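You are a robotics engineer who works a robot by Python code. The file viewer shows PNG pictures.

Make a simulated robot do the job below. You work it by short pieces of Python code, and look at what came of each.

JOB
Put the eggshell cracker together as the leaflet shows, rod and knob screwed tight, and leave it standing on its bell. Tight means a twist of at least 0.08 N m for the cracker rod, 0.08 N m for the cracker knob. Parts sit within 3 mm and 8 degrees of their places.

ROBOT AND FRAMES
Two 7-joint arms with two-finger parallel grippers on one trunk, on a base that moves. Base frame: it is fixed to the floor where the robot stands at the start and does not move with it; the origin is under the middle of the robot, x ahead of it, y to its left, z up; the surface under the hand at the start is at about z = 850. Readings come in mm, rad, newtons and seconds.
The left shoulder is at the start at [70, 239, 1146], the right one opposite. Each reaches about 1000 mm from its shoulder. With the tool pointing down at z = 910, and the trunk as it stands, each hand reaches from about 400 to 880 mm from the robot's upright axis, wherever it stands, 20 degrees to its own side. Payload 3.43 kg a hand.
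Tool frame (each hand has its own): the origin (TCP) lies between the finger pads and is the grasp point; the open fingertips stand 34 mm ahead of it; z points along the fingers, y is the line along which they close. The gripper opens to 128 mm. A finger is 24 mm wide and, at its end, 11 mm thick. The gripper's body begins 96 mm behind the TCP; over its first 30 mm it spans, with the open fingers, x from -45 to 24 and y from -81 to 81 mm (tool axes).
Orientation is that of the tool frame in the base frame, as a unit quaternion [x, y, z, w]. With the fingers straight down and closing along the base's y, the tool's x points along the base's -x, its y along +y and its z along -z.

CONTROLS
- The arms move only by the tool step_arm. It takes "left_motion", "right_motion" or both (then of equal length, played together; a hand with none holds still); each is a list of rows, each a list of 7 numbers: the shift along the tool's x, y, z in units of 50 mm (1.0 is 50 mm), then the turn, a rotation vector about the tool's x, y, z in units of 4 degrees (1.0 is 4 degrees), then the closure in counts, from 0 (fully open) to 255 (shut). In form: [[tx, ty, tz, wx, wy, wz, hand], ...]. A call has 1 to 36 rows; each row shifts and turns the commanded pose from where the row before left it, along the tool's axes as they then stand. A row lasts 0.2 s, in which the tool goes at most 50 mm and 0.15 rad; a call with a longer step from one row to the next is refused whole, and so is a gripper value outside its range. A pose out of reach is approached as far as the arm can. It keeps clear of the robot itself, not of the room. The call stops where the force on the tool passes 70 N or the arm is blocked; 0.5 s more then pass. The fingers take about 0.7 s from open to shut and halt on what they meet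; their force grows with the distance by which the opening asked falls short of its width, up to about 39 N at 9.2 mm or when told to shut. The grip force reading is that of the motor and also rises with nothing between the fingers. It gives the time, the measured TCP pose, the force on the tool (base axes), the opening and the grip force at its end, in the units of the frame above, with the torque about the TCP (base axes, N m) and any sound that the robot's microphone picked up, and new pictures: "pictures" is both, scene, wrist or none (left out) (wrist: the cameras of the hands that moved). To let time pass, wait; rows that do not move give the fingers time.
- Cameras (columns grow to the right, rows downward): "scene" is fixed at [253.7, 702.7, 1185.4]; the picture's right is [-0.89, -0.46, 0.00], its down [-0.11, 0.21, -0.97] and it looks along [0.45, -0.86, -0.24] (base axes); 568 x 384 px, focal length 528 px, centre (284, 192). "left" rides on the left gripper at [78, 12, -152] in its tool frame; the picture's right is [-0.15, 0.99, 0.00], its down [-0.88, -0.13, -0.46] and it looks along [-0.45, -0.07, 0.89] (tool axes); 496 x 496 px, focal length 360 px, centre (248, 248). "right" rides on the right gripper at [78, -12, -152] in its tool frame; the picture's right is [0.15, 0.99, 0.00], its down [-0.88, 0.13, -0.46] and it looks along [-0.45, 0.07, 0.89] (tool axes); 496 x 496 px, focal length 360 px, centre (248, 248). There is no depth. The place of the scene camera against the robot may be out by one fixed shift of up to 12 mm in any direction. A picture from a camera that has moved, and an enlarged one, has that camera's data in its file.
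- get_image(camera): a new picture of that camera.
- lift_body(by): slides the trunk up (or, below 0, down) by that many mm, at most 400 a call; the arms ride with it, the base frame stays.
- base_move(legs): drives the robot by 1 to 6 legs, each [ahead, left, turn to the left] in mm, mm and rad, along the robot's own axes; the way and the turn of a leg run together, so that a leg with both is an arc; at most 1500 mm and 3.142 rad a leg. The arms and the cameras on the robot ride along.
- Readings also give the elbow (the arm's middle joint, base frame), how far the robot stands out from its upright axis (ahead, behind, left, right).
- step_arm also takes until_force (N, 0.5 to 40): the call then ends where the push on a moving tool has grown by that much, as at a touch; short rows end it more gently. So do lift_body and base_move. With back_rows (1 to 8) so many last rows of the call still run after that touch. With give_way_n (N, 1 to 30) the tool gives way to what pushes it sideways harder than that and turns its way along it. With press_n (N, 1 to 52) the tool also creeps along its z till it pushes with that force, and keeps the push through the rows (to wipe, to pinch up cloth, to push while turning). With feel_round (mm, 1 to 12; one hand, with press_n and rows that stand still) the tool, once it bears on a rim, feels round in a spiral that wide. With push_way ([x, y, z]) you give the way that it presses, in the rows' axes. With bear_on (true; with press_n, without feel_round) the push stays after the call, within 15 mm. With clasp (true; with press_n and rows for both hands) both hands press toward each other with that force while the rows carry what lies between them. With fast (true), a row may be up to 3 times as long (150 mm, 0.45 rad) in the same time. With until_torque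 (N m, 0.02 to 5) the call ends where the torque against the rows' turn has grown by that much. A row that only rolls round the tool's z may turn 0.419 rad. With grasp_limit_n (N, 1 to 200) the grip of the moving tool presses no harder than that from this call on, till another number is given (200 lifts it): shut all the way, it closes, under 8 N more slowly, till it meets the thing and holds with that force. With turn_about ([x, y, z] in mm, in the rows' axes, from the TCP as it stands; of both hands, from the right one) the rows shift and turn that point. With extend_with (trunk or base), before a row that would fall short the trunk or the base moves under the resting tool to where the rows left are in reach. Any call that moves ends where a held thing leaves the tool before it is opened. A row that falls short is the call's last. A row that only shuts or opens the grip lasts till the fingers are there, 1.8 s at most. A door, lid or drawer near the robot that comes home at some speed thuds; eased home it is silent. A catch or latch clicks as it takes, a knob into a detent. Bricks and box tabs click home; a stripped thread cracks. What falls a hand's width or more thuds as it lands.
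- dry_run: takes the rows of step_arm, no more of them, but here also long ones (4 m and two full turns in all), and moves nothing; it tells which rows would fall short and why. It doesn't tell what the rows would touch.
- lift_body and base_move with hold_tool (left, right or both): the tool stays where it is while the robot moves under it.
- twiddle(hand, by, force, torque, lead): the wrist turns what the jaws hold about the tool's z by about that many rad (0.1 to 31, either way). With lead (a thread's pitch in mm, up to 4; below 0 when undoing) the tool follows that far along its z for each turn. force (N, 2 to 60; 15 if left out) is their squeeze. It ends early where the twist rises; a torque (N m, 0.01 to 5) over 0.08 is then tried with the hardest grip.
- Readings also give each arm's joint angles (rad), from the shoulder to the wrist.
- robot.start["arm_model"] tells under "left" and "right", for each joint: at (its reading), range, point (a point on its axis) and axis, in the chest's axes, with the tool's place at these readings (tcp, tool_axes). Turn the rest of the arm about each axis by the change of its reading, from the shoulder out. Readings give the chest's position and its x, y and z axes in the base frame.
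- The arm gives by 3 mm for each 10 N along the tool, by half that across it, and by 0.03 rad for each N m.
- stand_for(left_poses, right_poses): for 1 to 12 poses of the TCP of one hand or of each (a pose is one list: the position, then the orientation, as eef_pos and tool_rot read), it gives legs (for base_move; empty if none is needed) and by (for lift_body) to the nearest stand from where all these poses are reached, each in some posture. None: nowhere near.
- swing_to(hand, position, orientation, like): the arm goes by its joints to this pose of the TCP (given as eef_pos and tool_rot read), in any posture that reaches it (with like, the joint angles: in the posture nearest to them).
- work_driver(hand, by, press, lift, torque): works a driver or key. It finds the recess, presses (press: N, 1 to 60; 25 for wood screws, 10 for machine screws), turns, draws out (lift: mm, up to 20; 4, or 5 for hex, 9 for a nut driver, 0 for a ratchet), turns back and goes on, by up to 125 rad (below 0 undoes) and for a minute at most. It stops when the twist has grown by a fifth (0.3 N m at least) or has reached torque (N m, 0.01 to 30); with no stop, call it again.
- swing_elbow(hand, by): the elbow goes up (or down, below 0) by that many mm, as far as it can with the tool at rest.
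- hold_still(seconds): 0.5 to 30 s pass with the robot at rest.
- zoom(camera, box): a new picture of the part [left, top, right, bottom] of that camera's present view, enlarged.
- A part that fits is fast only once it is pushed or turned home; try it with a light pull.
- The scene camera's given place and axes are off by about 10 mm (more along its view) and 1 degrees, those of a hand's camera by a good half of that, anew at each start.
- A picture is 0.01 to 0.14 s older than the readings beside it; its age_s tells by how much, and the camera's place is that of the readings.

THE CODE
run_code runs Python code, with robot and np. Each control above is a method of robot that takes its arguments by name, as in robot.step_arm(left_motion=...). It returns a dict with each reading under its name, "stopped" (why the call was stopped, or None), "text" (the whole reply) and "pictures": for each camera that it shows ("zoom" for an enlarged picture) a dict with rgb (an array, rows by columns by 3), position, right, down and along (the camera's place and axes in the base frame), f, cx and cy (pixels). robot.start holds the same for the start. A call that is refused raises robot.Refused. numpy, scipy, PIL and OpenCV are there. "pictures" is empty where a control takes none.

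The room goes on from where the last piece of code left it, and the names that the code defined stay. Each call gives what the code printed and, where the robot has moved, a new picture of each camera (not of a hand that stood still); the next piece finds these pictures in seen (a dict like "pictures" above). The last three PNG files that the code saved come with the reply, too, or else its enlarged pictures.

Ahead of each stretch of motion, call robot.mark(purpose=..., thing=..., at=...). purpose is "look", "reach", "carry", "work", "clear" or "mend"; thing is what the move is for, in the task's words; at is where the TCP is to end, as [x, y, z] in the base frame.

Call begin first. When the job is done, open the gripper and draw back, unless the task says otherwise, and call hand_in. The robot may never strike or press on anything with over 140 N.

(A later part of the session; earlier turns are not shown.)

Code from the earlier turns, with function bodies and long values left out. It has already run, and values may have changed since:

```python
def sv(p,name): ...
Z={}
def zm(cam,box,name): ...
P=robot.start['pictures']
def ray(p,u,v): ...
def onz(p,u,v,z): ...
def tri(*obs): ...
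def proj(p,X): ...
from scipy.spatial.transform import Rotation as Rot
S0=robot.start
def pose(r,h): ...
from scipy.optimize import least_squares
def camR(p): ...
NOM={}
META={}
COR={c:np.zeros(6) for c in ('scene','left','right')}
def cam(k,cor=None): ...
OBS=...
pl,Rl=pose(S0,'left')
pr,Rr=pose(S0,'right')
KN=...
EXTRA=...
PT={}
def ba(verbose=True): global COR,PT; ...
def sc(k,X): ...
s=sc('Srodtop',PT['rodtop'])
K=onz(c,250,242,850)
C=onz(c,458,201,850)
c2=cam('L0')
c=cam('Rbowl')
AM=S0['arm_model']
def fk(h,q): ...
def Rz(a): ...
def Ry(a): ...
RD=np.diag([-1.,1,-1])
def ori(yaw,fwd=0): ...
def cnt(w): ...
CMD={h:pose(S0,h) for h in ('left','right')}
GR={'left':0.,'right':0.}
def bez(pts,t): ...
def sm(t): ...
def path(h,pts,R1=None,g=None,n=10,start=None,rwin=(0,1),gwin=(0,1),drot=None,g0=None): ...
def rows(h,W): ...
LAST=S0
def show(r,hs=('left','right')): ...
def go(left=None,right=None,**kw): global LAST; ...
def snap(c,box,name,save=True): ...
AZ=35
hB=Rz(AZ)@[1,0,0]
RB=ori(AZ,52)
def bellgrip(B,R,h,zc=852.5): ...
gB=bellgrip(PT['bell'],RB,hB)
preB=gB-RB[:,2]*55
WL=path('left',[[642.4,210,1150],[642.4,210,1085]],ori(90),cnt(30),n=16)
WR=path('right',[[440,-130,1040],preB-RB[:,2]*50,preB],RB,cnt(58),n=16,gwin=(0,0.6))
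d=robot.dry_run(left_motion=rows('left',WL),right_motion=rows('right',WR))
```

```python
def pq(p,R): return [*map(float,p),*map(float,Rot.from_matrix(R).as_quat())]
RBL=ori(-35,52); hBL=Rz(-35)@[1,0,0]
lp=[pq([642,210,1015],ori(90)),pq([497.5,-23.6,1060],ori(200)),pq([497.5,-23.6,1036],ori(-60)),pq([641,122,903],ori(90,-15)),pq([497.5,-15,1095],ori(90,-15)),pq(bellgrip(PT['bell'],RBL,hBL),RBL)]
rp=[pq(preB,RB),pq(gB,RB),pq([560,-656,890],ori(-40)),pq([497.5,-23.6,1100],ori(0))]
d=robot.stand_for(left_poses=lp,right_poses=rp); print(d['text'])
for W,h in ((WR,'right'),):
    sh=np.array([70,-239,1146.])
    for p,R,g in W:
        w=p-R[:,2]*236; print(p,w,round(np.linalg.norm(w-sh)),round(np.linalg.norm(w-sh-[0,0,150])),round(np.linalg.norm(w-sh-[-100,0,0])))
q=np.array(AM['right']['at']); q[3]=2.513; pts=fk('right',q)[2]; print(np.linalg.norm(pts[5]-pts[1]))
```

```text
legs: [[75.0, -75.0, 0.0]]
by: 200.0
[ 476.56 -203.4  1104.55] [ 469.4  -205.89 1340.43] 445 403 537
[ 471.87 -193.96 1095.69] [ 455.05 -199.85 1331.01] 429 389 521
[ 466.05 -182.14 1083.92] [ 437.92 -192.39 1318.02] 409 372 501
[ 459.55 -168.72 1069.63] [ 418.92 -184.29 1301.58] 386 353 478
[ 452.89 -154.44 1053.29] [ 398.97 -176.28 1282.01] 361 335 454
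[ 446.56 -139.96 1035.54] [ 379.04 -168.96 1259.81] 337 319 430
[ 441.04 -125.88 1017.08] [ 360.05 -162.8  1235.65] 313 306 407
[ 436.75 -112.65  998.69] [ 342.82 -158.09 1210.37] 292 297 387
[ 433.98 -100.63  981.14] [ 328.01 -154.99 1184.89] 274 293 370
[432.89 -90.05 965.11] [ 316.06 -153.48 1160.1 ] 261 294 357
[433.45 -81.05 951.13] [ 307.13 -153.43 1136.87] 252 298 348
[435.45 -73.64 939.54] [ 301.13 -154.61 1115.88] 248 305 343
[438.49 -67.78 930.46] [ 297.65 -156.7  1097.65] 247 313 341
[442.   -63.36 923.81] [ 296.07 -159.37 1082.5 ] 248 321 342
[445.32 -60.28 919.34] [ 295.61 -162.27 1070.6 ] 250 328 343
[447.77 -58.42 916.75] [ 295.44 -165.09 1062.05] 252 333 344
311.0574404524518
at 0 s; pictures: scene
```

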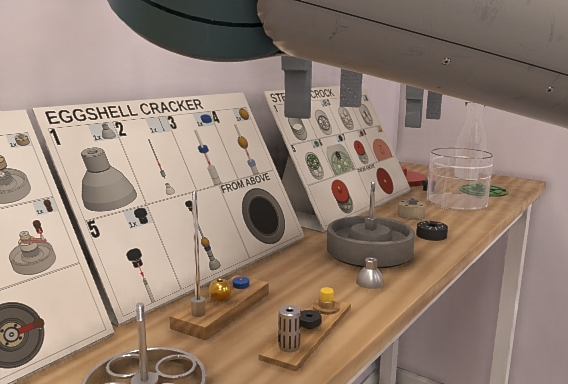

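```python
from scipy.optimize import minimize
CH=np.array(S0['chest position']); CA=np.array(S0['chest axes']).T
def fkj(h,q):
    m=AM[h]; R=np.eye(3); t=np.zeros(3); pts=[];ax=[]
    for i in range(7):
        a=np.array(m['axis'][i]);a/=np.linalg.norm(a); p=np.array(m['point'][i]); pts.append(R@p+t); ax.append(R@a)
        th=q[i]-m['at'][i]; Kk=np.array([[0,-a[2],a[1]],[a[2],0,-a[0]],[-a[1],a[0],0]]); Ri=np.eye(3)+np.sin(th)*Kk+(1-np.cos(th))*Kk@Kk
        t=t+R@(p-Ri@p); R=R@Ri
    return R@np.array(m['tcp'])+t,R@np.array(m['tool_axes']).T,np.array(pts),np.array(ax)
def ik(h,p,R,shift=(0,0,0),q0=None,tries=4):
    pc=CA.T@(np.array(p)-CH-np.array(shift)); Rc=CA.T@R; rg=np.array(AM[h]['range']); best=None
    rng=np.random.default_rng(0)
    def eq(x):
        a,b,_,_=fkj(h,x[:7]); return np.r_[(a-pc)/300,Rot.from_matrix(b@Rc.T).as_rotvec()]
    def jq(x):
        a,b,pts,ax=fkj(h,x[:7]); return np.c_[np.r_[np.cross(ax,a-pts).T/300,ax.T],np.zeros(6)]
    A=np.r_[np.c_[np.eye(7),-np.ones(7)],np.c_[-np.eye(7),-np.ones(7)]]; b=np.r_[-rg[:,0],rg[:,1]]
    for t in range(tries):
        q=np.array(AM[h]['at'] if q0 is None else q0)+(rng.normal(size=7)*0.5 if t else 0)
        s=minimize(lambda x:-x[7],np.r_[q,0],jac=lambda x:np.r_[np.zeros(7),-1],method='SLSQP',constraints=[dict(type='eq',fun=eq,jac=jq),dict(type='ineq',fun=lambda x:A@x+b,jac=lambda x:A)],options=dict(maxiter=60))
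        if np.abs(eq(s.x)).max()<2e-3 and (best is None or s.x[7]>best[7]+0.01): best=s.x
    if best is None: return None
    return round(best[7],2),best[:7],CA@fkj(h,best[:7])[2][3]+CH+shift
for sh in [(0,0,0),(0,0,150),(0,0,220),(-120,0,0),(-100,0,100)]:
    print('shift',sh)
    for az,fw in [(35,52),(35,40),(15,45)]:
        R=ori(az,fw); print(' R',az,fw,ik('right',bellgrip(PT['bell'],R,Rz(az)@[1,0,0]),R,sh,tries=1))
    print(' Lb',ik('left',bellgrip(PT['bell'],RBL,hBL),RBL,sh,tries=1))
    for x in lp[:5]: print(' L',np.array(x[:3]),ik('left',x[:3],Rot.from_quat(x[3:]).as_matrix(),sh,tries=1))
    for x in rp[2:]: print(' R',np.array(x[:3]),ik('right',x[:3],Rot.from_quat(x[3:]).as_matrix(),sh,tries=1))
```

```text
shift (0, 0, 0)
 R 35 52 (np.float64(-0.02), array([ 0.68,  0.53, -1.04,  2.54, -2.81,  1.57, -2.33]), array([ 324.5 , -433.06,  859.21]))
 R 35 40 (np.float64(0.05), array([ 1.08,  0.56, -1.32,  2.46, -2.49,  1.58, -2.05]), array([ 410.34, -438.98,  975.52]))
 R 15 45 (np.float64(0.02), array([ 1.2 ,  0.41, -1.55,  2.49, -2.69,  1.86, -1.55]), array([ 448.53, -379.78,  998.56]))
 Lb (np.float64(0.02), array([ 1.1 ,  0.49, -1.52,  2.48, -2.84,  1.51, -1.89]), array([420.17, 413.85, 968.66]))
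 L [ 642.  210. 1015.] (np.float64(0.59), array([ 2.01,  0.6 , -1.98,  1.61, -1.22,  1.42, -0.66]), array([ 412.42,  455.04, 1291.19]))
 L [ 497.5  -23.6 1060. ] (np.float64(-1.24), array([ 1.42,  0.09, -0.96,  1.83, -1.57,  2.19, -4.25]), array([ 497.37,  252.9 , 1101.29]))
 L [ 497.5  -23.6 1036. ] (np.float64(0.42), array([ 1.84,  0.25, -1.55,  1.85, -1.3 ,  1.59, -2.58]), array([ 478.49,  313.81, 1257.99]))
 L [641. 122. 903.] (np.float64(0.8), array([ 1.67,  0.59, -1.76,  1.64, -1.36,  1.21, -0.58]), array([ 441.91,  452.61, 1176.63]))
 L [ 497.5  -15.  1095. ] (np.float64(0.6), array([ 1.95,  0.41, -1.55,  1.91, -1.17,  1.35, -0.06]), array([ 447.34,  379.52, 1297.32]))
 R [ 560. -656.  890.] (np.float64(0.59), array([ 1.82,  1.27, -1.98,  1.34, -1.46,  1.42, -2.4 ]), array([ 225.48, -639.57, 1172.54]))
 R [ 497.5  -23.6 1100. ] (np.float64(0.65), array([ 2.22,  0.32, -1.87,  1.86, -0.99,  1.35, -1.76]), array([ 407.38, -344.74, 1391.42]))
shift (0, 0, 150)
 R 35 52 (np.float64(-0.1), array([-0.03,  0.22, -0.52,  2.28, -2.97,  1.23, -3.11]), array([  87.37, -317.41,  874.4 ]))
 R 35 40 (np.float64(0.02), array([ 0.73,  0.59, -1.36,  2.26, -2.84,  1.33, -2.21]), array([ 326.43, -449.8 , 1022.99]))
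 R 15 45 (np.float64(-0.02), array([ 1.65, -0.02, -2.58,  2.27, -2.88,  1.42, -0.57]), array([ 499.15, -214.68, 1301.99]))
 Lb (np.float64(-0.2), array([-0.05,  0.06, -0.53,  2.24, -3.06,  1.26, -3.2 ]), array([ 76.08, 246.23, 866.98]))
 L [ 642.  210. 1015.] (np.float64(0.68), array([ 1.69,  0.63, -1.88,  1.64, -1.49,  1.32, -0.58]), array([ 434.31,  464.79, 1330.46]))
 L [ 497.5  -23.6 1060. ] (np.float64(-1.28), array([ 1.57,  0.25, -1.57,  1.91, -1.57,  1.57, -4.28]), array([ 493.29,  314.55, 1296.86]))
 L [ 497.5  -23.6 1036. ] (np.float64(0.47), array([ 1.61,  0.25, -1.68,  1.91, -1.57,  1.46, -2.53]), array([ 493.46,  312.64, 1308.5 ]))
 L [641. 122. 903.] (np.float64(0.88), array([ 1.36,  0.57, -1.68,  1.55, -1.6 ,  1.12, -0.61]), array([ 439.59,  442.11, 1212.87]))
 L [ 497.5  -15.  1095. ] (np.float64(0.5), array([ 1.61,  0.42, -1.54,  2.02, -1.53,  1.33,  0.03]), array([ 474.67,  383.34, 1313.36]))
 R [ 560. -656.  890.] (np.float64(0.58), array([ 1.25,  1.21, -1.59,  1.23, -1.57,  1.23, -2.43]), array([ 242.19, -629.19, 1238.34]))
 R [ 497.5  -23.6 1100. ] (np.float64(0.53), array([ 1.74,  0.36, -1.67,  1.98, -1.44,  1.47, -1.54]), array([ 477.17, -359.91, 1364.4 ]))
shift (0, 0, 220)
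 R 35 52 (np.float64(-0.12), array([-0.09,  0.25, -0.54,  2.12, -2.98,  1.  , -3.12]), array([  62.22, -328.53,  946.33]))
 R 35 40 (np.float64(-0.08), array([ 0.37,  0.5 , -1.05,  2.12, -2.94,  1.24, -2.54]), array([ 225.37, -419.27, 1008.4 ]))
 R 15 45 (np.float64(-0.1), array([ 1.51, -0.05, -2.66,  2.12, -2.96,  1.39, -0.54]), array([ 494.74, -202.13, 1311.8 ]))
 Lb (np.float64(-0.2), array([-0.1 ,  0.1 , -0.54,  2.08, -3.06,  1.03, -3.2 ]), array([ 53.87, 264.8 , 937.97]))
 L [ 642.  210. 1015.] (np.float64(0.72), array([ 1.54,  0.62, -1.84,  1.6 , -1.6 ,  1.28, -0.58]), array([ 437.41,  461.46, 1347.33]))
 L [ 497.5  -23.6 1060. ] (np.float64(-1.27), array([ 1.67,  0.21, -1.88,  1.89, -1.57,  1.26, -4.27]), array([ 494.64,  298.84, 1397.93]))
 L [ 497.5  -23.6 1036. ] (np.float64(0.48), array([ 1.69,  0.18, -1.98,  1.88, -1.57,  1.16, -2.52]), array([ 495.51,  287.23, 1405.35]))
 L [641. 122. 903.] (np.float64(0.93), array([ 1.22,  0.53, -1.64,  1.45, -1.68,  1.08, -0.67]), array([ 431.62,  428.68, 1232.02]))
 L [ 497.5  -15.  1095. ] (np.float64(0.5), array([ 1.5 ,  0.42, -1.61,  2.01, -1.66,  1.27,  0.03]), array([ 474.13,  383.08, 1338.43]))
 R [ 560. -656.  890.] (np.float64(0.53), array([ 1.1 ,  1.14, -1.54,  1.11, -1.57,  1.12, -2.47]), array([ 257.63, -614.56, 1271.61]))
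 R [ 497.5  -23.6 1100. ] (np.float64(0.53), array([ 1.58,  0.36, -1.67,  1.98, -1.6 ,  1.48, -1.52]), array([ 482.81, -359.8 , 1368.86]))
shift (-120, 0, 0)
 R 35 52 (np.float64(0.22), array([ 0.89,  0.58, -1.09,  2.21, -2.64,  1.27, -2.37]), array([ 249.56, -450.74,  921.85]))
 R 35 40 (np.float64(0.4), array([ 1.05,  0.53, -1.15,  2.12, -2.4 ,  1.41, -2.37]), array([ 290.  , -430.52,  965.51]))
 R 15 45 (np.float64(0.32), array([ 1.74,  0.38, -2.07,  2.18, -2.54,  1.23, -1.27]), array([ 355.44, -371.66, 1201.79]))
 Lb (np.float64(0.18), array([ 1.07,  0.52, -1.33,  2.16, -2.68,  1.24, -2.15]), array([294.84, 424.05, 968.58]))
 L [ 642.  210. 1015.] (np.float64(0.54), array([ 1.91,  0.37, -2.03,  1.03, -1.13,  1.47, -1.01]), array([ 341.91,  364.67, 1270.99]))
 L [ 497.5  -23.6 1060. ] (np.float64(-1.65), array([ 1.62,  0.14, -1.23,  1.42, -1.57,  1.92, -4.65]), array([ 377.56,  270.4 , 1179.67]))
 L [ 497.5  -23.6 1036. ] (np.float64(0.1), array([ 1.61,  0.16, -1.28,  1.45, -1.57,  1.87, -2.9 ]), array([ 377.6 ,  276.44, 1172.02]))
 L [641. 122. 903.] (np.float64(0.74), array([ 1.66,  0.37, -1.82,  1.07, -1.18,  1.26, -0.95]), array([ 359.86,  365.76, 1175.28]))
 L [ 497.5  -15.  1095. ] (np.float64(0.71), array([ 2.02,  0.31, -1.79,  1.5 , -1.03,  1.3 , -0.45]), array([ 329.35,  339.49, 1322.23]))
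 R [ 560. -656.  890.] (np.float64(0.37), array([ 1.53,  0.92, -1.56,  0.73, -1.57,  1.54, -2.63]), array([ 235.7 , -560.74, 1136.26]))
 R [ 497.5  -23.6 1100. ] (np.float64(0.59), array([ 2.15,  0.22, -1.98,  1.45, -0.97,  1.42, -2.07]), array([ 311.9 , -304.25, 1369.46]))
shift (-100, 0, 100)
 R 35 52 (np.float64(0.05), array([ 0.39,  0.39, -0.73,  2.14, -2.81,  1.24, -2.8 ]), array([ 147.16, -383.92,  882.58]))
 R 35 40 (np.float64(0.28), array([ 1.09,  0.58, -1.5 ,  2.08, -2.58,  1.16, -2.16]), array([ 303.18, -449.17, 1073.62]))
 R 15 45 (np.float64(0.1), array([ 1.62,  0.29, -2.26,  2.12, -2.76,  1.22, -1.08]), array([ 388.65, -337.52, 1248.46]))
 Lb (np.float64(-0.02), array([ 0.58,  0.42, -1.  ,  2.09, -2.88,  1.22, -2.53]), array([204.61, 386.91, 918.16]))
 L [ 642.  210. 1015.] (np.float64(0.63), array([ 1.75,  0.45, -1.93,  1.19, -1.31,  1.38, -0.88]), array([ 365.47,  396.13, 1308.1 ]))
 L [ 497.5  -23.6 1060. ] (np.float64(-1.57), array([ 1.57,  0.21, -1.44,  1.57, -1.57,  1.7 , -4.57]), array([ 396.18,  295.88, 1251.04]))
 L [ 497.5  -23.6 1036. ] (np.float64(0.17), array([ 1.57,  0.21, -1.5 ,  1.58, -1.57,  1.64, -2.83]), array([ 395.89,  298.16, 1248.7 ]))
 L [641. 122. 903.] (np.float64(0.81), array([ 1.46,  0.41, -1.71,  1.13, -1.38,  1.2 , -0.9 ]), array([ 373.79,  378.89, 1199.04]))
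 L [ 497.5  -15.  1095. ] (np.float64(0.76), array([ 1.81,  0.36, -1.71,  1.67, -1.27,  1.25, -0.3 ]), array([ 371.84,  359.54, 1340.75]))
 R [ 560. -656.  890.] (np.float64(0.4), array([ 1.35,  0.95, -1.52,  0.79, -1.57,  1.39, -2.61]), array([ 238.82, -569.9 , 1187.45]))
 R [ 497.5  -23.6 1100. ] (np.float64(0.66), array([ 1.97,  0.28, -1.9 ,  1.63, -1.19,  1.35, -1.9 ]), array([ 362.28, -326.97, 1399.34]))
at 0 s; pictures: none, as the robot has not moved
```

```python
for sh in [(0,0,0),(0,0,-100),(0,0,60),(-70,0,0),(-100,0,0),(-100,0,-60)]:
    print('shift',sh)
    for az,fw in [(35,48),(45,48),(55,48)]:
        R=ori(az,fw); print(' R',az,fw,ik('right',bellgrip(PT['bell'],R,Rz(az)@[1,0,0]),R,sh,tries=1), ik('right',bellgrip(PT['bell'],R,Rz(az)@[1,0,0])-R[:,2]*35+[0,0,20],R,sh,tries=1)[0])
    for az,fw in [(-45,48),(-65,48),(-85,48)]:
        R=ori(az,fw); print(' L',az,fw,ik('left',bellgrip(PT['bell'],R,Rz(az)@[1,0,0]),R,sh,tries=1))
```

```text
shift (0, 0, 0)
 R 35 48 (np.float64(-0.0), array([ 0.82,  0.55, -1.14,  2.52, -2.71,  1.59, -2.22]), array([ 358.75, -438.12,  897.54])) -0.11
 R 45 48 (np.float64(0.03), array([ 0.72,  0.58, -0.96,  2.48, -2.55,  1.47, -2.5 ]), array([ 330.06, -452.58,  878.61])) -0.07
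 R 55 48 (np.float64(0.09), array([ 0.68,  0.61, -0.86,  2.43, -2.36,  1.36, -2.74]), array([ 315.87, -464.88,  875.31])) 0.0
 L -45 48 (np.float64(0.07), array([ 0.77,  0.46, -1.05,  2.44, -2.62,  1.52, -2.44]), array([358.14, 404.64, 873.91]))
 L -65 48 (np.float64(0.19), array([ 0.84,  0.59, -1.03,  2.33, -2.25,  1.21, -2.81]), array([357.24, 455.12, 910.8 ]))
 L -85 48 (np.float64(0.26), array([ 1.88,  0.54, -2.31,  2.15, -2.02,  0.12, -2.75]), array([ 439.9 ,  436.76, 1241.  ]))
shift (0, 0, -100)
 R 35 48 (np.float64(-0.06), array([ 1.22,  0.55, -1.19,  2.57, -2.39,  1.65, -1.98]), array([ 432.2 , -436.95,  925.25])) -0.12
 R 45 48 (np.float64(-0.02), array([ 1.13,  0.61, -1.07,  2.54, -2.29,  1.5 , -2.24]), array([ 408.05, -463.54,  903.66])) -0.08
 R 55 48 (np.float64(0.04), array([ 1.07,  0.67, -0.98,  2.48, -2.14,  1.37, -2.49]), array([ 389.27, -483.48,  893.49])) -0.01
 L -45 48 (np.float64(0.02), array([ 1.21,  0.5 , -1.19,  2.49, -2.35,  1.52, -2.13]), array([440.51, 417.27, 920.9 ]))
 L -65 48 (np.float64(0.14), array([ 1.09,  0.58, -1.  ,  2.37, -2.05,  1.3 , -2.67]), array([409.52, 451.12, 889.83]))
 L -85 48 (np.float64(-0.17), array([ 1.53,  0.72, -1.53,  2.19, -1.57,  0.76, -3.17]), array([ 413.22,  497.58, 1033.28]))
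shift (0, 0, 60)
 R 35 48 (np.float64(0.01), array([ 0.61,  0.55, -1.09,  2.44, -2.85,  1.48, -2.36]), array([ 301.08, -438.86,  903.81])) -0.06
 R 45 48 (np.float64(0.1), array([ 0.35,  0.42, -0.69,  2.41, -2.66,  1.48, -2.86]), array([ 232.49, -397.26,  841.27])) -0.01
 R 55 48 (np.float64(0.16), array([ 0.57,  0.63, -0.91,  2.36, -2.47,  1.22, -2.81]), array([ 280.16, -473.11,  913.19])) 0.05
 L -45 48 (np.float64(0.12), array([ 0.6 ,  0.47, -1.03,  2.37, -2.74,  1.41, -2.56]), array([305.87, 407.5 , 889.17]))
 L -65 48 (np.float64(0.25), array([ 0.9 ,  0.66, -1.29,  2.26, -2.38,  0.98, -2.74]), array([355.39, 477.88, 991.42]))
 L -85 48 (np.float64(0.31), array([ 1.7 ,  0.55, -2.26,  2.09, -2.2 ,  0.16, -2.69]), array([ 447.87,  442.13, 1235.02]))
shift (-70, 0, 0)
 R 35 48 (np.float64(0.19), array([ 1.01,  0.61, -1.26,  2.33, -2.61,  1.36, -2.18]), array([ 318.33, -460.08,  959.78])) 0.08
 R 45 48 (np.float64(0.23), array([ 0.95,  0.66, -1.15,  2.29, -2.46,  1.22, -2.45]), array([ 299.11, -477.3 ,  949.43])) 0.13
 R 55 48 (np.float64(0.29), array([ 0.94,  0.69, -1.11,  2.22, -2.27,  1.1 , -2.71]), array([ 290.45, -491.17,  953.76])) 0.21
 L -45 48 (np.float64(0.27), array([ 1.02,  0.55, -1.25,  2.25, -2.52,  1.25, -2.35]), array([330.66, 436.66, 955.72]))
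 L -65 48 (np.float64(0.4), array([ 1.41,  0.67, -1.68,  2.12, -2.18,  0.69, -2.6 ]), array([ 351.97,  478.25, 1085.57]))
 L -85 48 (np.float64(-0.48), array([ 1.26,  0.66, -1.44,  1.92, -1.57,  0.79, -3.48]), array([ 343.44,  475.33, 1041.53]))
shift (-100, 0, 0)
 R 35 48 (np.float64(0.27), array([ 1.01,  0.6 , -1.22,  2.24, -2.58,  1.31, -2.26]), array([ 289.74, -456.28,  957.75])) 0.17
 R 45 48 (np.float64(0.32), array([ 0.95,  0.63, -1.11,  2.2 , -2.42,  1.19, -2.53]), array([ 272.73, -469.91,  946.23])) 0.22
 R 55 48 (np.float64(0.38), array([ 1.18,  0.73, -1.39,  2.13, -2.24,  0.89, -2.62]), array([ 287.55, -502.03, 1023.49])) 0.3
 L -45 48 (np.float64(0.35), array([ 1.07,  0.55, -1.27,  2.16, -2.47,  1.18, -2.39]), array([308.46, 437.34, 970.67]))
 L -65 48 (np.float64(0.49), array([ 1.62,  0.61, -1.93,  2.02, -2.17,  0.48, -2.51]), array([ 339.02,  459.57, 1151.52]))
 L -85 48 (np.float64(-0.57), array([ 1.15,  0.6 , -1.26,  1.82, -1.57,  0.93, -3.57]), array([ 312.16,  456.96, 1004.24]))
shift (-100, 0, -60)
 R 35 48 (np.float64(0.24), array([ 1.12,  0.59, -1.17,  2.28, -2.44,  1.4 , -2.24]), array([ 311.56, -452.31,  935.12])) 0.15
 R 45 48 (np.float64(0.28), array([ 1.05,  0.62, -1.05,  2.23, -2.3 ,  1.29, -2.5 ]), array([ 294.73, -465.63,  918.32])) 0.21
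 R 55 48 (np.float64(0.35), array([ 1.21,  0.72, -1.25,  2.16, -2.12,  1.03, -2.65]), array([ 295.24, -498.  ,  975.65])) 0.29
 L -45 48 (np.float64(0.32), array([ 1.17,  0.54, -1.22,  2.19, -2.36,  1.26, -2.37]), array([326.92, 433.8 , 946.92]))
 L -65 48 (np.float64(0.46), array([ 1.77,  0.61, -1.96,  2.06, -2.01,  0.48, -2.54]), array([ 333.88,  460.22, 1145.76]))
 L -85 48 (np.float64(-0.5), array([ 1.16,  0.58, -1.1 ,  1.85, -1.57,  1.09, -3.51]), array([319.35, 448.52, 949.1 ]))
at 0 s; pictures: none, as the robot has not moved
```

```python
AZ=38; hB=Rz(AZ)@[1,0,0]; RB=ori(AZ,50)
gB=bellgrip(PT['bell'],RB,hB); preB=gB-RB[:,2]*45
robot.mark(purpose='reach',thing='cracker bell',at=[float(x) for x in gB])
r=robot.base_move(legs=[[-100,0,0]],hold_tool='left'); LAST=r; print(r['text'])
for h in CMD: CMD[h]=pose(r,h)
print({a:b for a,b in r['pictures']['scene'].items() if a!='rgb'})
WL=path('left',[[642.4,210,1150],[642.4,210,1085]],ori(90),cnt(30),n=16)
WR=path('right',[[410,-140,1040],preB-RB[:,2]*40,preB],RB,cnt(58),n=16,gwin=(0,0.6))
d=robot.dry_run(left_motion=rows('left',WL),right_motion=rows('right',WR)); print(d['text'])
```

```text
clock: 4.4
left_eef_pos: [493.5, 173.8, 1160.8]
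left_tool_rot: [0.0, 1.0, 0.0, -0.001]
left_wrist_force: [0.6, 0.0, -0.1]
left_ft_torque: [-0.02, 0.0, 0.02]
left_gripper_width: 128.0
left_grasp_force: 0.2
left_joint angles: [1.801, 0.571, -1.206, 1.696, -1.293, 2.019, -1.916]
left_elbow: [356.0, 444.8, 1245.0]
right_eef_pos: [402.1, -209.0, 1110.3]
right_tool_rot: [0.0, 1.0, 0.0, -0.001]
right_wrist_force: [0.2, -0.6, 0.2]
right_ft_torque: [0.03, 0.0, 0.02]
right_gripper_width: 128.2
right_grasp_force: 0.0
right_joint angles: [1.669, 0.728, -1.082, 2.075, -1.215, 2.009, -1.695]
right_elbow: [330.6, -503.6, 1195.7]
trunk travel left (down, up): [-627.0, 313.0]
robot x, y, heading: [-75.0, 1.2, -0.004]
stands out: [622.0, 299.0, 527.0, 585.0]
chest position: [-71.9, -0.3, 1147.1]
chest axes: [[1.0, -0.0001, -0.0042], [0.0001, 1.0, 0.0002], [0.0042, -0.0002, 1.0]]
stops so far: 1
stopped in leg 1: the robot was blocked (the scanner: something stands in the base's way); the commanded pose is now the measured one
{'position': array([ 253.7,  702.7, 1185.4]), 'right': array([-0.89, -0.46,  0.  ]), 'down': array([-0.11,  0.21, -0.97]), 'along': array([ 0.45, -0.86, -0.24]), 'f': 527.5, 'cx': 284.0, 'cy': 192.0, 'age_s': 0.125}
every row is in reach
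at 4 s; pictures: scene, right
```

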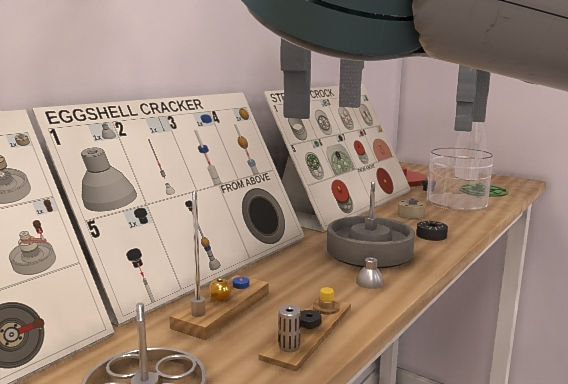

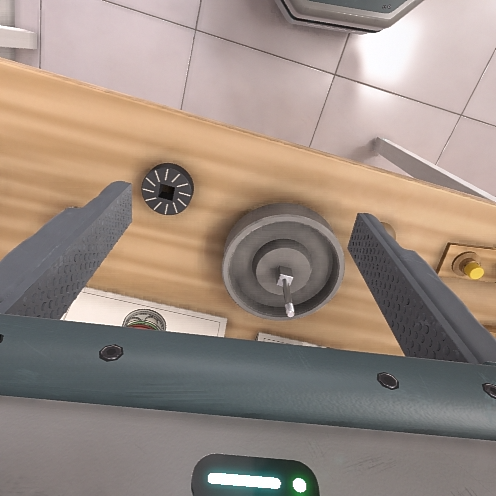

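```python
for h in ('left','right'):
    z=snap(h,None,'tmp',save=False); p,R=pose(LAST,h); print(h,R.T@(z['position']-p),np.degrees(Rot.from_matrix(camR(z)@(R@NOM[h][1]).T).as_rotvec()))
robot.mark(purpose='reach',thing='cracker rod (left hand) and bell (right hand)',at=[642.4,210,1015])
r=go(left=WL,right=WR)
for h in ('left','right'):
    z=snap(h,None,'tmp',save=False); p,R=pose(LAST,h); print(h,R.T@(z['position']-p),np.degrees(Rot.from_matrix(camR(z)@(R@NOM[h][1]).T).as_rotvec()))
print(r['chest position'])
```

```text
left [  76.7    11.8  -152.35] [-0.1   0.14  0.08]
right [  77.2   -10.6  -151.95] [ 0.02  0.1  -0.02]
t 8.7 stopped None
left pos [ 642.   210.6 1085.7] err [-0.4  0.6  0.7] roterr [ 0.32 -0.16  0.  ] F [-0.8, 0.2, -0.4] T [0.01, -0.01, -0.02] w 29.7 gf 0.1 
   q [1.915, 0.48, -1.721, 1.218, -1.297, 1.684, -0.84] elbow [368.8, 410.0, 1278.2]
right pos [457.1 -55.5 913.9] err [-0.4  -0.65  1.43] roterr [-0.14  0.07 -0.2 ] F [0.3, 0.4, 0.2] T [-0.03, 0.03, 0.02] w 58.1 gf 0.2 
   q [1.262, 0.737, -1.499, 2.443, -2.597, 1.225, -2.009] elbow [315.8, -503.7, 1047.8]
left [  77.64   10.97 -152.67] [-0.    0.03  0.08]
right [  77.84  -11.06 -152.29] [-0.06  0.08  0.08]
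[-72.1, 0.4, 1147.7]
at 9 s; pictures: scene, right, left
```

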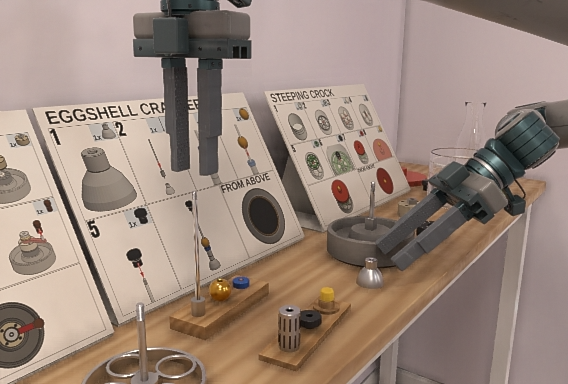

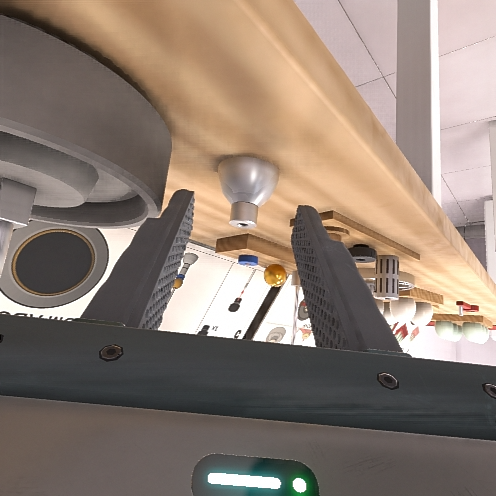

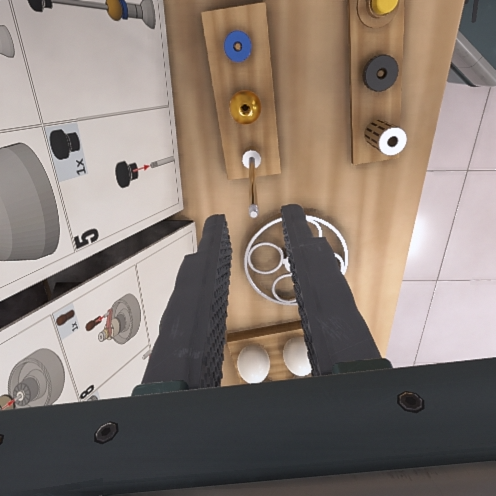

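```python
snap('left',[200,130,310,240],'L1a'); snap('left',[180,0,310,130],'L1b'); snap('right',[180,135,320,275],'R1')
```

```text
at 9 s; pictures: L1a.png, L1b.png, R1.png
```

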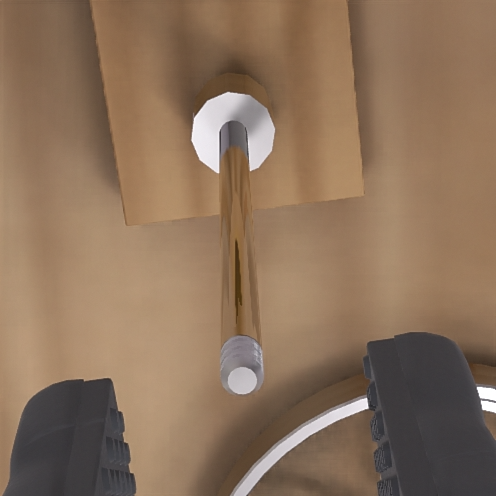

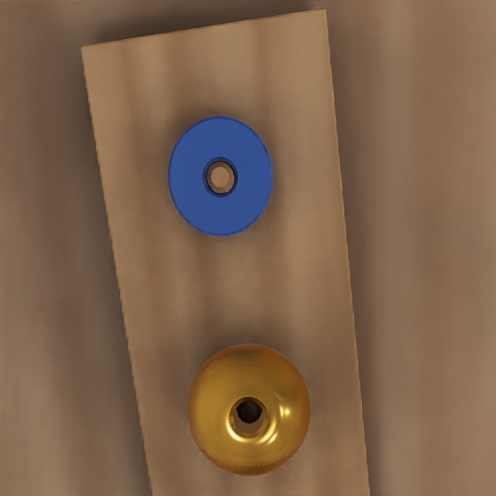

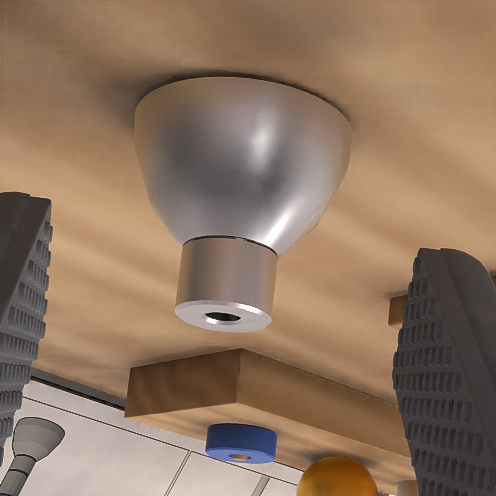

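```python
snap('scene',[150,150,245,214],'S1a'); snap('scene',[340,230,435,294],'S1b'); snap('left',[320,50,440,170],'L1c')
```

```text
at 9 s; pictures: S1a.png, S1b.png, L1c.png
```

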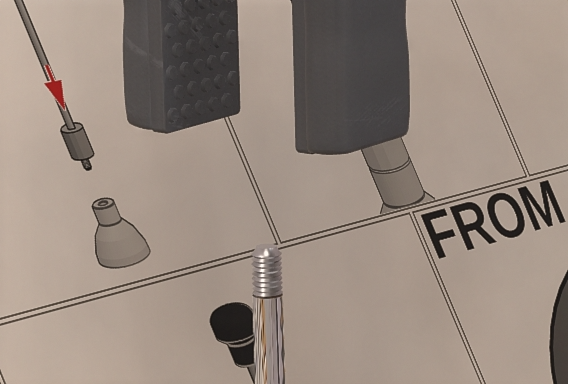

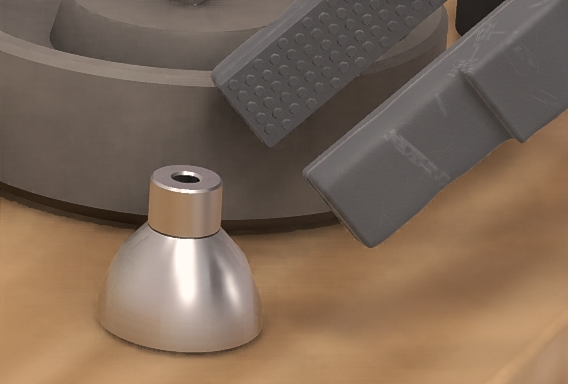

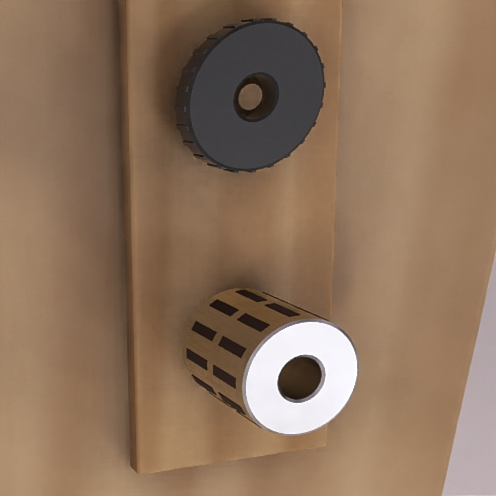

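```python
STOP={}; SC={}
def addstop(name,h,r=None,z=None):
    r=r or LAST; p,R=pose(r,h)
    z=z or robot.get_image(camera=h)['pictures'][h]
    R2=camR(z)@NOM[h][1].T; p2=z['position']-R2@NOM[h][0]
    Rm=Rot.from_rotvec(0.5*Rot.from_matrix(R2@R.T).as_rotvec()).as_matrix()@R
    STOP[name]=((p+p2)/2,Rm); SC[name]=np.zeros(6); CUR[h]=name
CUR={}
addstop('l0','left',S0,P['left']);addstop('r0','right',S0,P['right']);addstop('l1','left');addstop('r1','right')
for k,(c,_) in list(META.items()):
    if c!='scene': META[k]=(c,c[0]+('1' if k[1]=='1' else '0'))
def spose(s,sc_=None):
    x=(sc_ or SC)[s]; p,R=STOP[s]; return p+x[:3],Rot.from_rotvec(x[3:]).as_matrix()@R
def cam(k,cor=None,sc_=None):
    cor=cor or COR; c,s=META[k]; z=Z[k]; x=cor[c]
    if c=='scene': pos=z['position']+x[:3]; R=RS@Rot.from_rotvec(x[3:]).as_matrix()
    else:
        tp=spose(s,sc_); pos=tp[0]+tp[1]@(NOM[c][0]+x[:3]); R=tp[1]@NOM[c][1]@Rot.from_rotvec(x[3:]).as_matrix()
    return dict(position=pos,right=R[:,0],down=R[:,1],along=R[:,2],f=z['f'],cx=z['cx'],cy=z['cy'])
RS=camR(P['scene'])
def snap(c,box,name,save=True):
    z=robot.zoom(camera=c,box=[int(b) for b in box])['pictures']['zoom'] if box is not None else robot.get_image(camera=c)['pictures'][c]
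    Z[name]=z; META[name]=(c,None if c=='scene' else CUR[c])
    if save: sv(z,name+'.png')
    return z
def look(c,X,name,half=42):
    Z['tmp']=P[c]; META['tmp']=(c,None if c=='scene' else CUR[c]); u,v=proj(cam('tmp'),X); H,W=P[c]['rgb'].shape[:2]
    hx=half*W/H; u=np.clip(u,hx,W-hx); v=np.clip(v,half,H-half)
    return snap(c,[u-hx,v-half,u+hx,v+half],name)
KN=[('Lf1',229,122,'l0',[12,-64,34]),('Lf1',293,340,'l0',[-12,-64,34]),('Lf2',190,106,'l0',[12,64,34]),('Lf2',189,338,'l0',[-12,64,34]),
('Rf1',305,134,'r0',[12,-64,34]),('Rf1',307,366,'r0',[-12,-64,34]),('Rf2',224,133,'r0',[12,64,34]),('Rf2',162,345,'r0',[-12,64,34]),
('SLf',501,273,'l0',[12,-64,34]),('SLf',386,268,'l0',[-12,-64,34]),('SLf',214,335,'l0',[12,64,34]),
('SRf',353,262,'r0',[12,-64,34]),('SRf',274,257,'r0',[-12,-64,34]),('SRf',246,308,'r0',[12,64,34]),
('L1a',112,377,'l1',[12,-14.9,34]),('L1a',366,341,'l1',[12,14.9,34]),('R1',52,198,'r1',[12,-29,34]),('R1',418,247,'r1',[12,29,34]),
('S1a',168,134,'l1',[-12,-14.9,34]),('S1a',240,113,'l1',[12,-14.9,34]),('S1a',296,153,'l1',[-12,14.9,34]),
('S1b',217,87,'r1',[-12,-29,34]),('S1b',273,150,'r1',[12,-29,34]),('S1b',303,173,'r1',[-12,29,34])]
OBS+=[('rodtop','L1a',242,380),('collar','L1a',233,134),('blkA','L1a',364,195),('blkB','L1a',126,226),
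('ring','L1b',220.5,177),('ball','L1b',249.5,409),('ballhole','L1b',248,417),('blkC','L1b',326,9),('blkD','L1b',81,47),
('bell','R1',223.5,317),('ring','R1',240,456),('blkC','R1',236,402),('blkD','R1',124,418),('ball','R1',336,497),
('cyl','L1c',302,378),('nut','L1c',257,97),('trB','L1c',138,473),('trA','L1c',327,446),('bell','S1b',185,177.5),
('blkC0','R1',241,348),('blkC0','Sblock',533,135),('blkC0','Lblock',24,95),('blkC0','Rblock',322,326)]
EXTRA.append(lambda X:[(X['blkC0'][2]-X['blkA0'][2])/0.5])
FD=np.zeros(3)
def ba(verbose=True,only=None):
    global COR,PT,SC,FD
    names=sorted({o[0] for o in OBS}); st=list(SC); ns=len(st)
    x0=[COR[c] for c in COR]+[SC[s] for s in st]+[FD]
    for n in names: x0.append(PT[n] if n in PT else tri(*[(cam(o[1]),o[2],o[3]) for o in OBS if o[0]==n])[0])
    x0=np.concatenate(x0); o0=18+6*ns
    def un(x): return {c:x[6*i:6*i+6] for i,c in enumerate(COR)},{s:x[18+6*i:24+6*i] for i,s in enumerate(st)},x[o0:o0+3],{n:x[o0+3+3*i:o0+6+3*i] for i,n in enumerate(names)}
    def res(x):
        cor,s_,fd,X=un(x); C={k:cam(k,cor,s_) for k in {o[1] for o in OBS}|{o[0] for o in KN}}; r=[]; SP={s:spose(s,s_) for s in st}
        def e(k,u,v,Xp,s):
            c=C[k]; d=(Xp-c['position'])@c['along']; return (proj(c,Xp)-[u,v])*d/c['f']/s
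        for n,k,u,v in OBS: r+=list(e(k,u,v,X[n],0.35))
        for k,u,v,s,t in KN: r+=list(e(k,u,v,SP[s][0]+SP[s][1]@(np.array(t)+np.sign(t)*fd),0.4 if META[k][0]=='scene' else 0.3))
        for c in cor: r+=list(cor[c][:3]/(10 if c=='scene' else 4))+list(cor[c][3:]/(0.017 if c=='scene' else 0.01))
        for s in st: r+=list(s_[s][:3]/0.5)+list(s_[s][3:]/0.002)
        r+=list(fd/[1,1,0.5])
        for f in EXTRA: r+=list(f(X))
        return np.array(r)
    s=least_squares(res,x0,x_scale='jac',max_nfev=12); COR,SC,FD,PT=un(s.x)
    if verbose:
        for c in COR: print(c,COR[c][:3],np.degrees(COR[c][3:]))
        for c in SC: print(c,SC[c][:3],np.degrees(SC[c][3:]),spose(c)[0])
        print('fd',FD)
        for n in (only or PT): print(n,PT[n])
    r=s.fun
    for i,o in enumerate(OBS+KN):
        if np.abs(r[2*i:2*i+2]).max()>2: print('big',o[:3],r[2*i:2*i+2])
    print('cost',s.cost)
ba()
p,R=spose('l1'); print('rod in left tool',R.T@(PT['rodtop']-p),R.T@(PT['collar']-p))
p,R=spose('r1'); print('bell in right tool',R.T@(PT['bell']-p))
c=cam('R1'); print([ (z,max(proj(c,[PT['bell'][0]+21*np.cos(a),PT['bell'][1]+21*np.sin(a),z])[1]*-1 for a in np.linspace(0,6.28,100))) for z in (849,850,851)])
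```

```text
scene [12.75 -6.67 -0.57] [-0.66 -0.27 -0.73]
left [ 4.82 -4.73  1.34] [-0.    0.11  0.03]
right [ 1.45  2.88 -7.68] [-0.08 -0.13  0.54]
l0 [-0.08  0.09  0.08] [ 0.06 -0.04  0.05] [ 492.96  173.54 1161.35]
r0 [-0.03  0.05  0.37] [ 0.04  0.01 -0.02] [ 479.02 -208.5  1110.49]
l1 [ 0.06 -0.18 -0.58] [-0.04 -0.03 -0.02] [ 642.47  210.61 1085.45]
r1 [0.02 0.05 0.11] [0.   0.01 0.03] [456.68 -55.04 914.02]
fd [-0.16  0.68  0.2 ]
ball [642.62 164.35 881.84]
ballhole [642.73 164.5  895.52]
bell [497.73 -22.3  888.8 ]
blkA [616.02 234.66 868.08]
blkA0 [616.1  235.23 851.02]
blkB [671.62 233.5  868.  ]
blkC [613.41  85.52 867.97]
blkC0 [613.57  85.81 850.52]
blkD [668.72  84.39 868.28]
collar [643.53 211.28 888.22]
cyl [515.23 209.59 904.99]
disc [ 466.67 -291.51  872.52]
nut [515.7  154.83 873.3 ]
ring [641.73 114.72 877.15]
rodtop [ 643.46  211.08 1027.81]
spin [ 540.93 -143.61  978.43]
tan [ 536.57 -402.58  888.27]
trA [491.12 239.16 858.34]
trB [538.68 238.98 858.86]
trC [492.93  70.18 857.88]
trD [539.68  70.22 858.49]
cost 32.27314877672854
rod in left tool [-0.18 -0.81 57.64] [  0.31  -0.46 197.23]
bell in right tool [-14.63   0.67  56.38]
[(849, np.float64(-66.32238930800241)), (850, np.float64(-71.49017717549174)), (851, np.float64(-76.66818289073541))]
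at 9 s; pictures: none, as the robot has not moved
```

```python
AZ=35; hB=Rz(AZ)@[1,0,0]; RB=ori(AZ,50)
gB=bellgrip(PT['bell'],RB,hB,853.2)
offR=spose('r1')[0]-CMD['right'][0]; offL=spose('l1')[0]-CMD['left'][0]; print(offR,offL)
gL=np.array([643.5,211.1,1015.5])
WL=path('left',[gL-offL],None,cnt(18),n=8,gwin=(0.5,1))
WR=path('right',[gB-offR*0.8],RB,cnt(50),n=8,gwin=(0,0.25))
d=robot.dry_run(left_motion=rows('left',WL),right_motion=rows('right',WR)); print(d['text'])
if 'every row' in d['text']:
    for gl,gr in ((cnt(12),cnt(45)),(255,cnt(40)),(255,cnt(34)),(255,cnt(30))):
        WL.append((WL[-1][0],WL[-1][1],gl)); WR.append((WR[-1][0],WR[-1][1],gr))
    robot.mark(purpose='reach',thing='cracker rod (left hand) and bell (right hand)',at=[float(x) for x in gL])
    r=go(left=WL,right=WR)
    addstop('l2','left');addstop('r2','right')
    snap('right',[170,140,340,310],'R2'); snap('scene',[340,230,435,294],'S2b'); snap('scene',[130,180,290,325],'S2a')
```

```text
[-0.82 -0.19  1.54] [0.07 0.61 0.45]
every row is in reach
t 11.9 stopped None
left pos [ 643.3  211.8 1016.9] err [-0.13  1.31  1.85] roterr [0.16 0.   0.  ] F [-0.1, 0.5, 0.5] T [0.06, -0.01, 0.01] w 4.9 gf 39.5 
   q [1.841, 0.504, -1.765, 1.283, -1.333, 1.58, -0.815] elbow [370.4, 420.2, 1245.9]
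right pos [484.7 -31.6 884.2] err [-0.31 -0.08  1.19] roterr [ 0.15 -0.07 -0.01] F [-0.1, 0.1, 1.5] T [-0.01, -0.05, -0.02] w 37.9 gf 33.1 
   q [1.21, 0.653, -1.513, 2.334, -2.677, 1.229, -1.984] elbow [329.1, -476.0, 1022.8]
at 12 s; pictures: scene, right, left, R2.png, S2b.png, S2a.png
```

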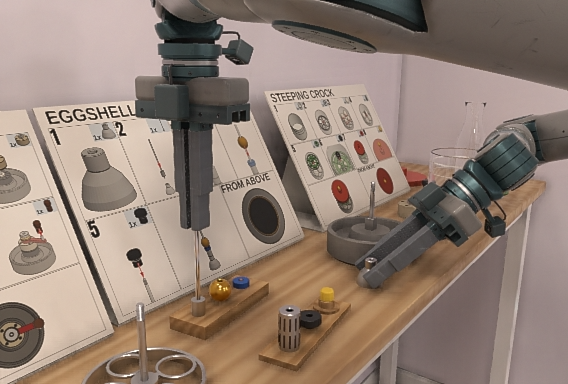

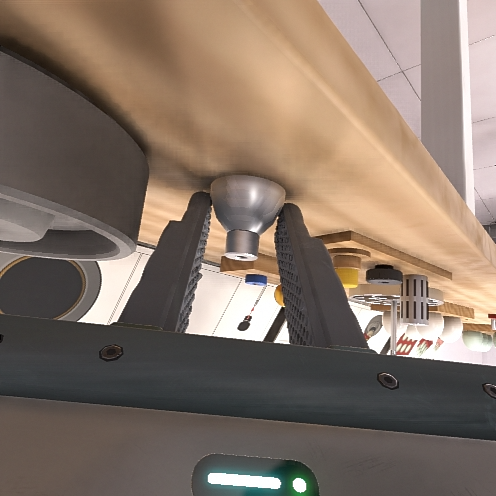

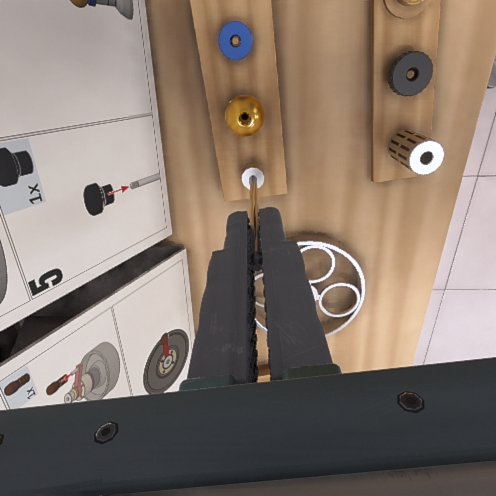

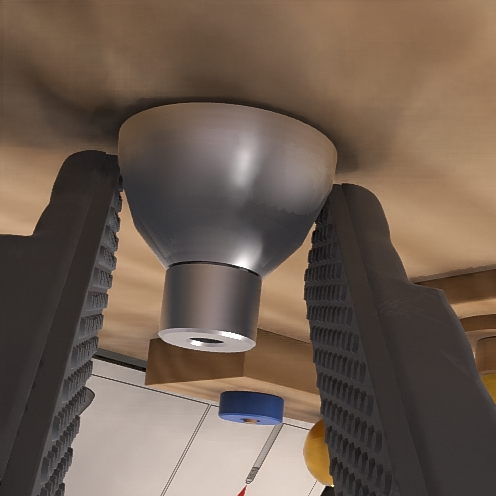

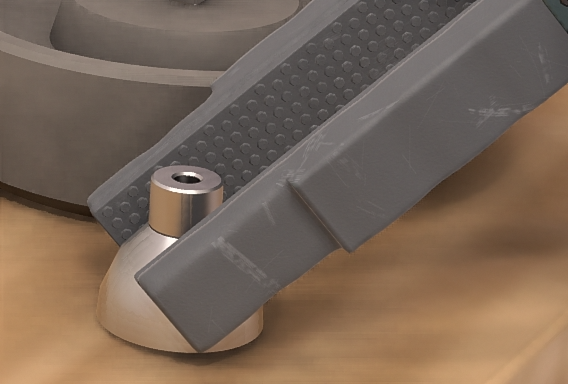

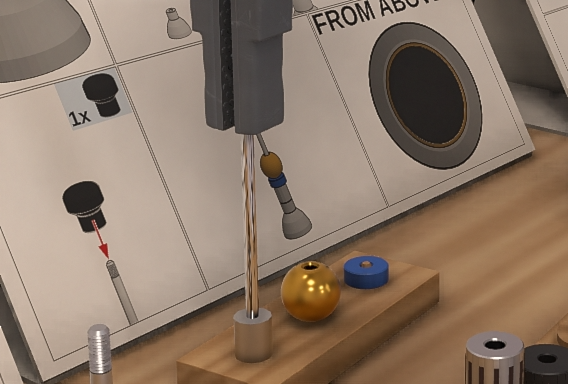

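```python
snap('left',[170,10,310,150],'L2b'); snap('left',[205,150,300,245],'L2a')
p0,R0=CMD['left']; B=PT['bell'].copy()
offL=np.array([0,0.8,0.8])
hov=np.array([B[0],B[1],1058])-offL
W1=[(p0+[0,0,dz],R0,255) for dz in (3,9,18,30)]
W2=path('left',[p0+[0,0,85],hov+[0,0,65],hov],None,255,n=20,start=(W1[-1][0],R0),drot=[0,0,np.radians(130)],rwin=(0,1))
d=robot.dry_run(left_motion=rows('left',W1+W2)); print(d['text'])
print(max(np.linalg.norm(x[3:6]) for x in rows('left',W1+W2))*4*np.pi/180)
if 'every row' in d['text'] and max(np.linalg.norm(x[3:6]) for x in rows('left',W1+W2))*4*np.pi/180<0.15:
    robot.mark(purpose='carry',thing='cracker rod',at=[float(x) for x in hov])
    r=go(left=W1+W2)
    addstop('l3','left');addstop('r3','right')
    snap('right',[180,220,300,340],'R3'); snap('scene',[324,212,419,276],'S3b'); snap('left',[205,140,300,235],'L3')
```

```text
every row is in reach
0.14152438572109033
t 15.9 stopped stopped in row 18 (left hand): the held thing left the tool; the commanded pose is now the measured one
left pos [ 527.7   27.2 1092.9] err [0. 0. 0.] roterr [0. 0. 0.] F [-0.1, 0.7, 0.4] T [-0.01, -0.01, 0.0] w 0.0 gf 30.0 
   q [2.091, 0.276, -1.852, 1.538, -1.073, 1.477, 1.155] elbow [360.6, 325.0, 1349.3]
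right pos [484.3 -31.8 884.6] err [-0.71 -0.28  1.59] roterr [ 0.35 -0.17  0.2 ] F [0.5, 0.4, 2.8] T [0.06, -0.05, -0.02] w 37.7 gf 31.9 
   q [1.208, 0.654, -1.513, 2.332, -2.679, 1.225, -1.986] elbow [329.9, -473.8, 1023.3]
at 16 s; pictures: scene, left, R3.png, S3b.png, L3.png
```

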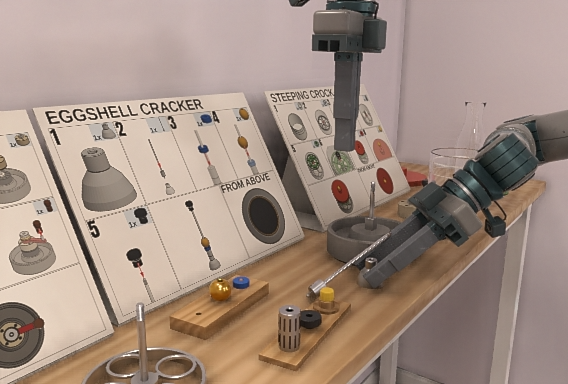

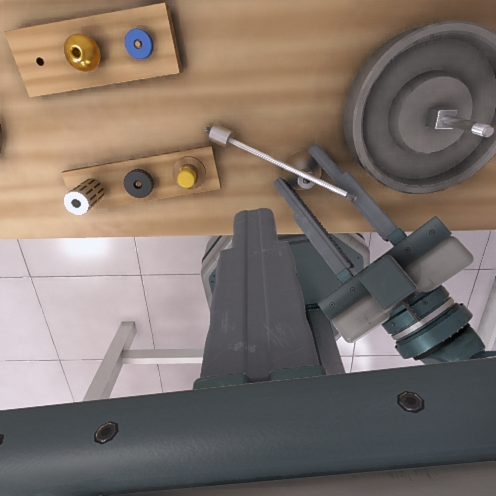

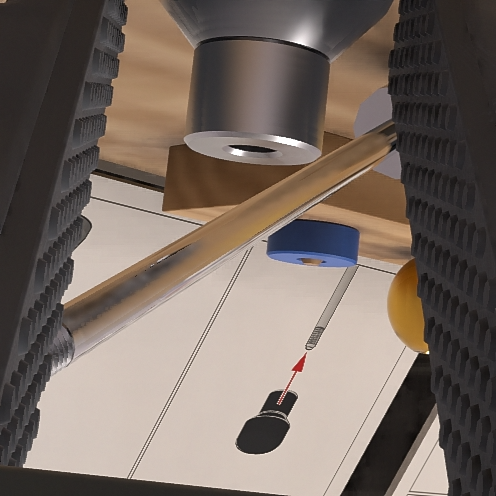

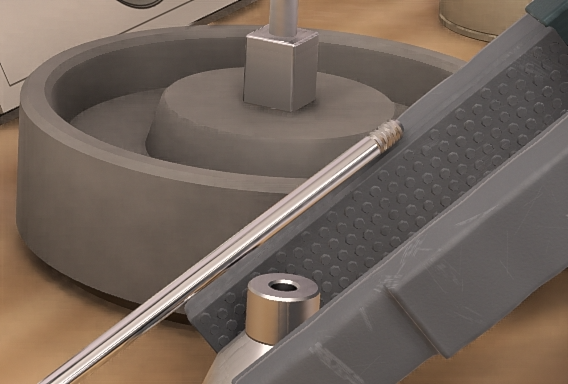

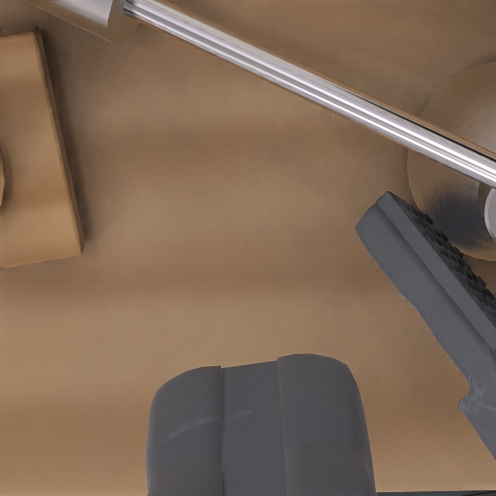

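```python
print(r['text'])
snap('scene',[295,222,400,312],'S3c'); snap('left',[190,90,280,180],'L3a'); snap('left',[280,135,380,235],'L3b')
```

```text
clock: 15.9
left_eef_pos: [527.7, 27.2, 1092.9]
left_tool_rot: [1.0, -0.006, 0.001, -0.002]
left_wrist_force: [-0.1, 0.7, 0.4]
left_ft_torque: [-0.01, -0.01, 0.0]
left_gripper_width: 0.0
left_grasp_force: 30.0
left_joint angles: [2.091, 0.276, -1.852, 1.538, -1.073, 1.477, 1.155]
left_elbow: [360.6, 325.0, 1349.3]
right_eef_pos: [484.3, -31.8, 884.6]
right_tool_rot: [-0.273, 0.863, 0.13, 0.405]
right_wrist_force: [0.5, 0.4, 2.8]
right_ft_torque: [0.06, -0.05, -0.02]
right_gripper_width: 37.7
right_grasp_force: 31.9
right_joint angles: [1.208, 0.654, -1.513, 2.332, -2.679, 1.225, -1.986]
right_elbow: [329.9, -473.8, 1023.3]
left joints allow a turn about the tool's z of: [4.189, -2.269]
trunk travel left (down, up): [-627.0, 313.0]
robot x, y, heading: [-75.1, 1.2, -0.004]
stands out: [704.0, 299.0, 402.0, 544.0]
chest position: [-72.5, -0.5, 1146.9]
chest axes: [[1.0, 0.0, -0.0041], [0.0, 1.0, 0.0004], [0.0041, -0.0004, 1.0]]
stops so far: 1
stopped in row 18 (left hand): the held thing left the tool; the commanded pose is now the measured one
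at 16 s; pictures: S3c.png, L3a.png, L3b.png
```

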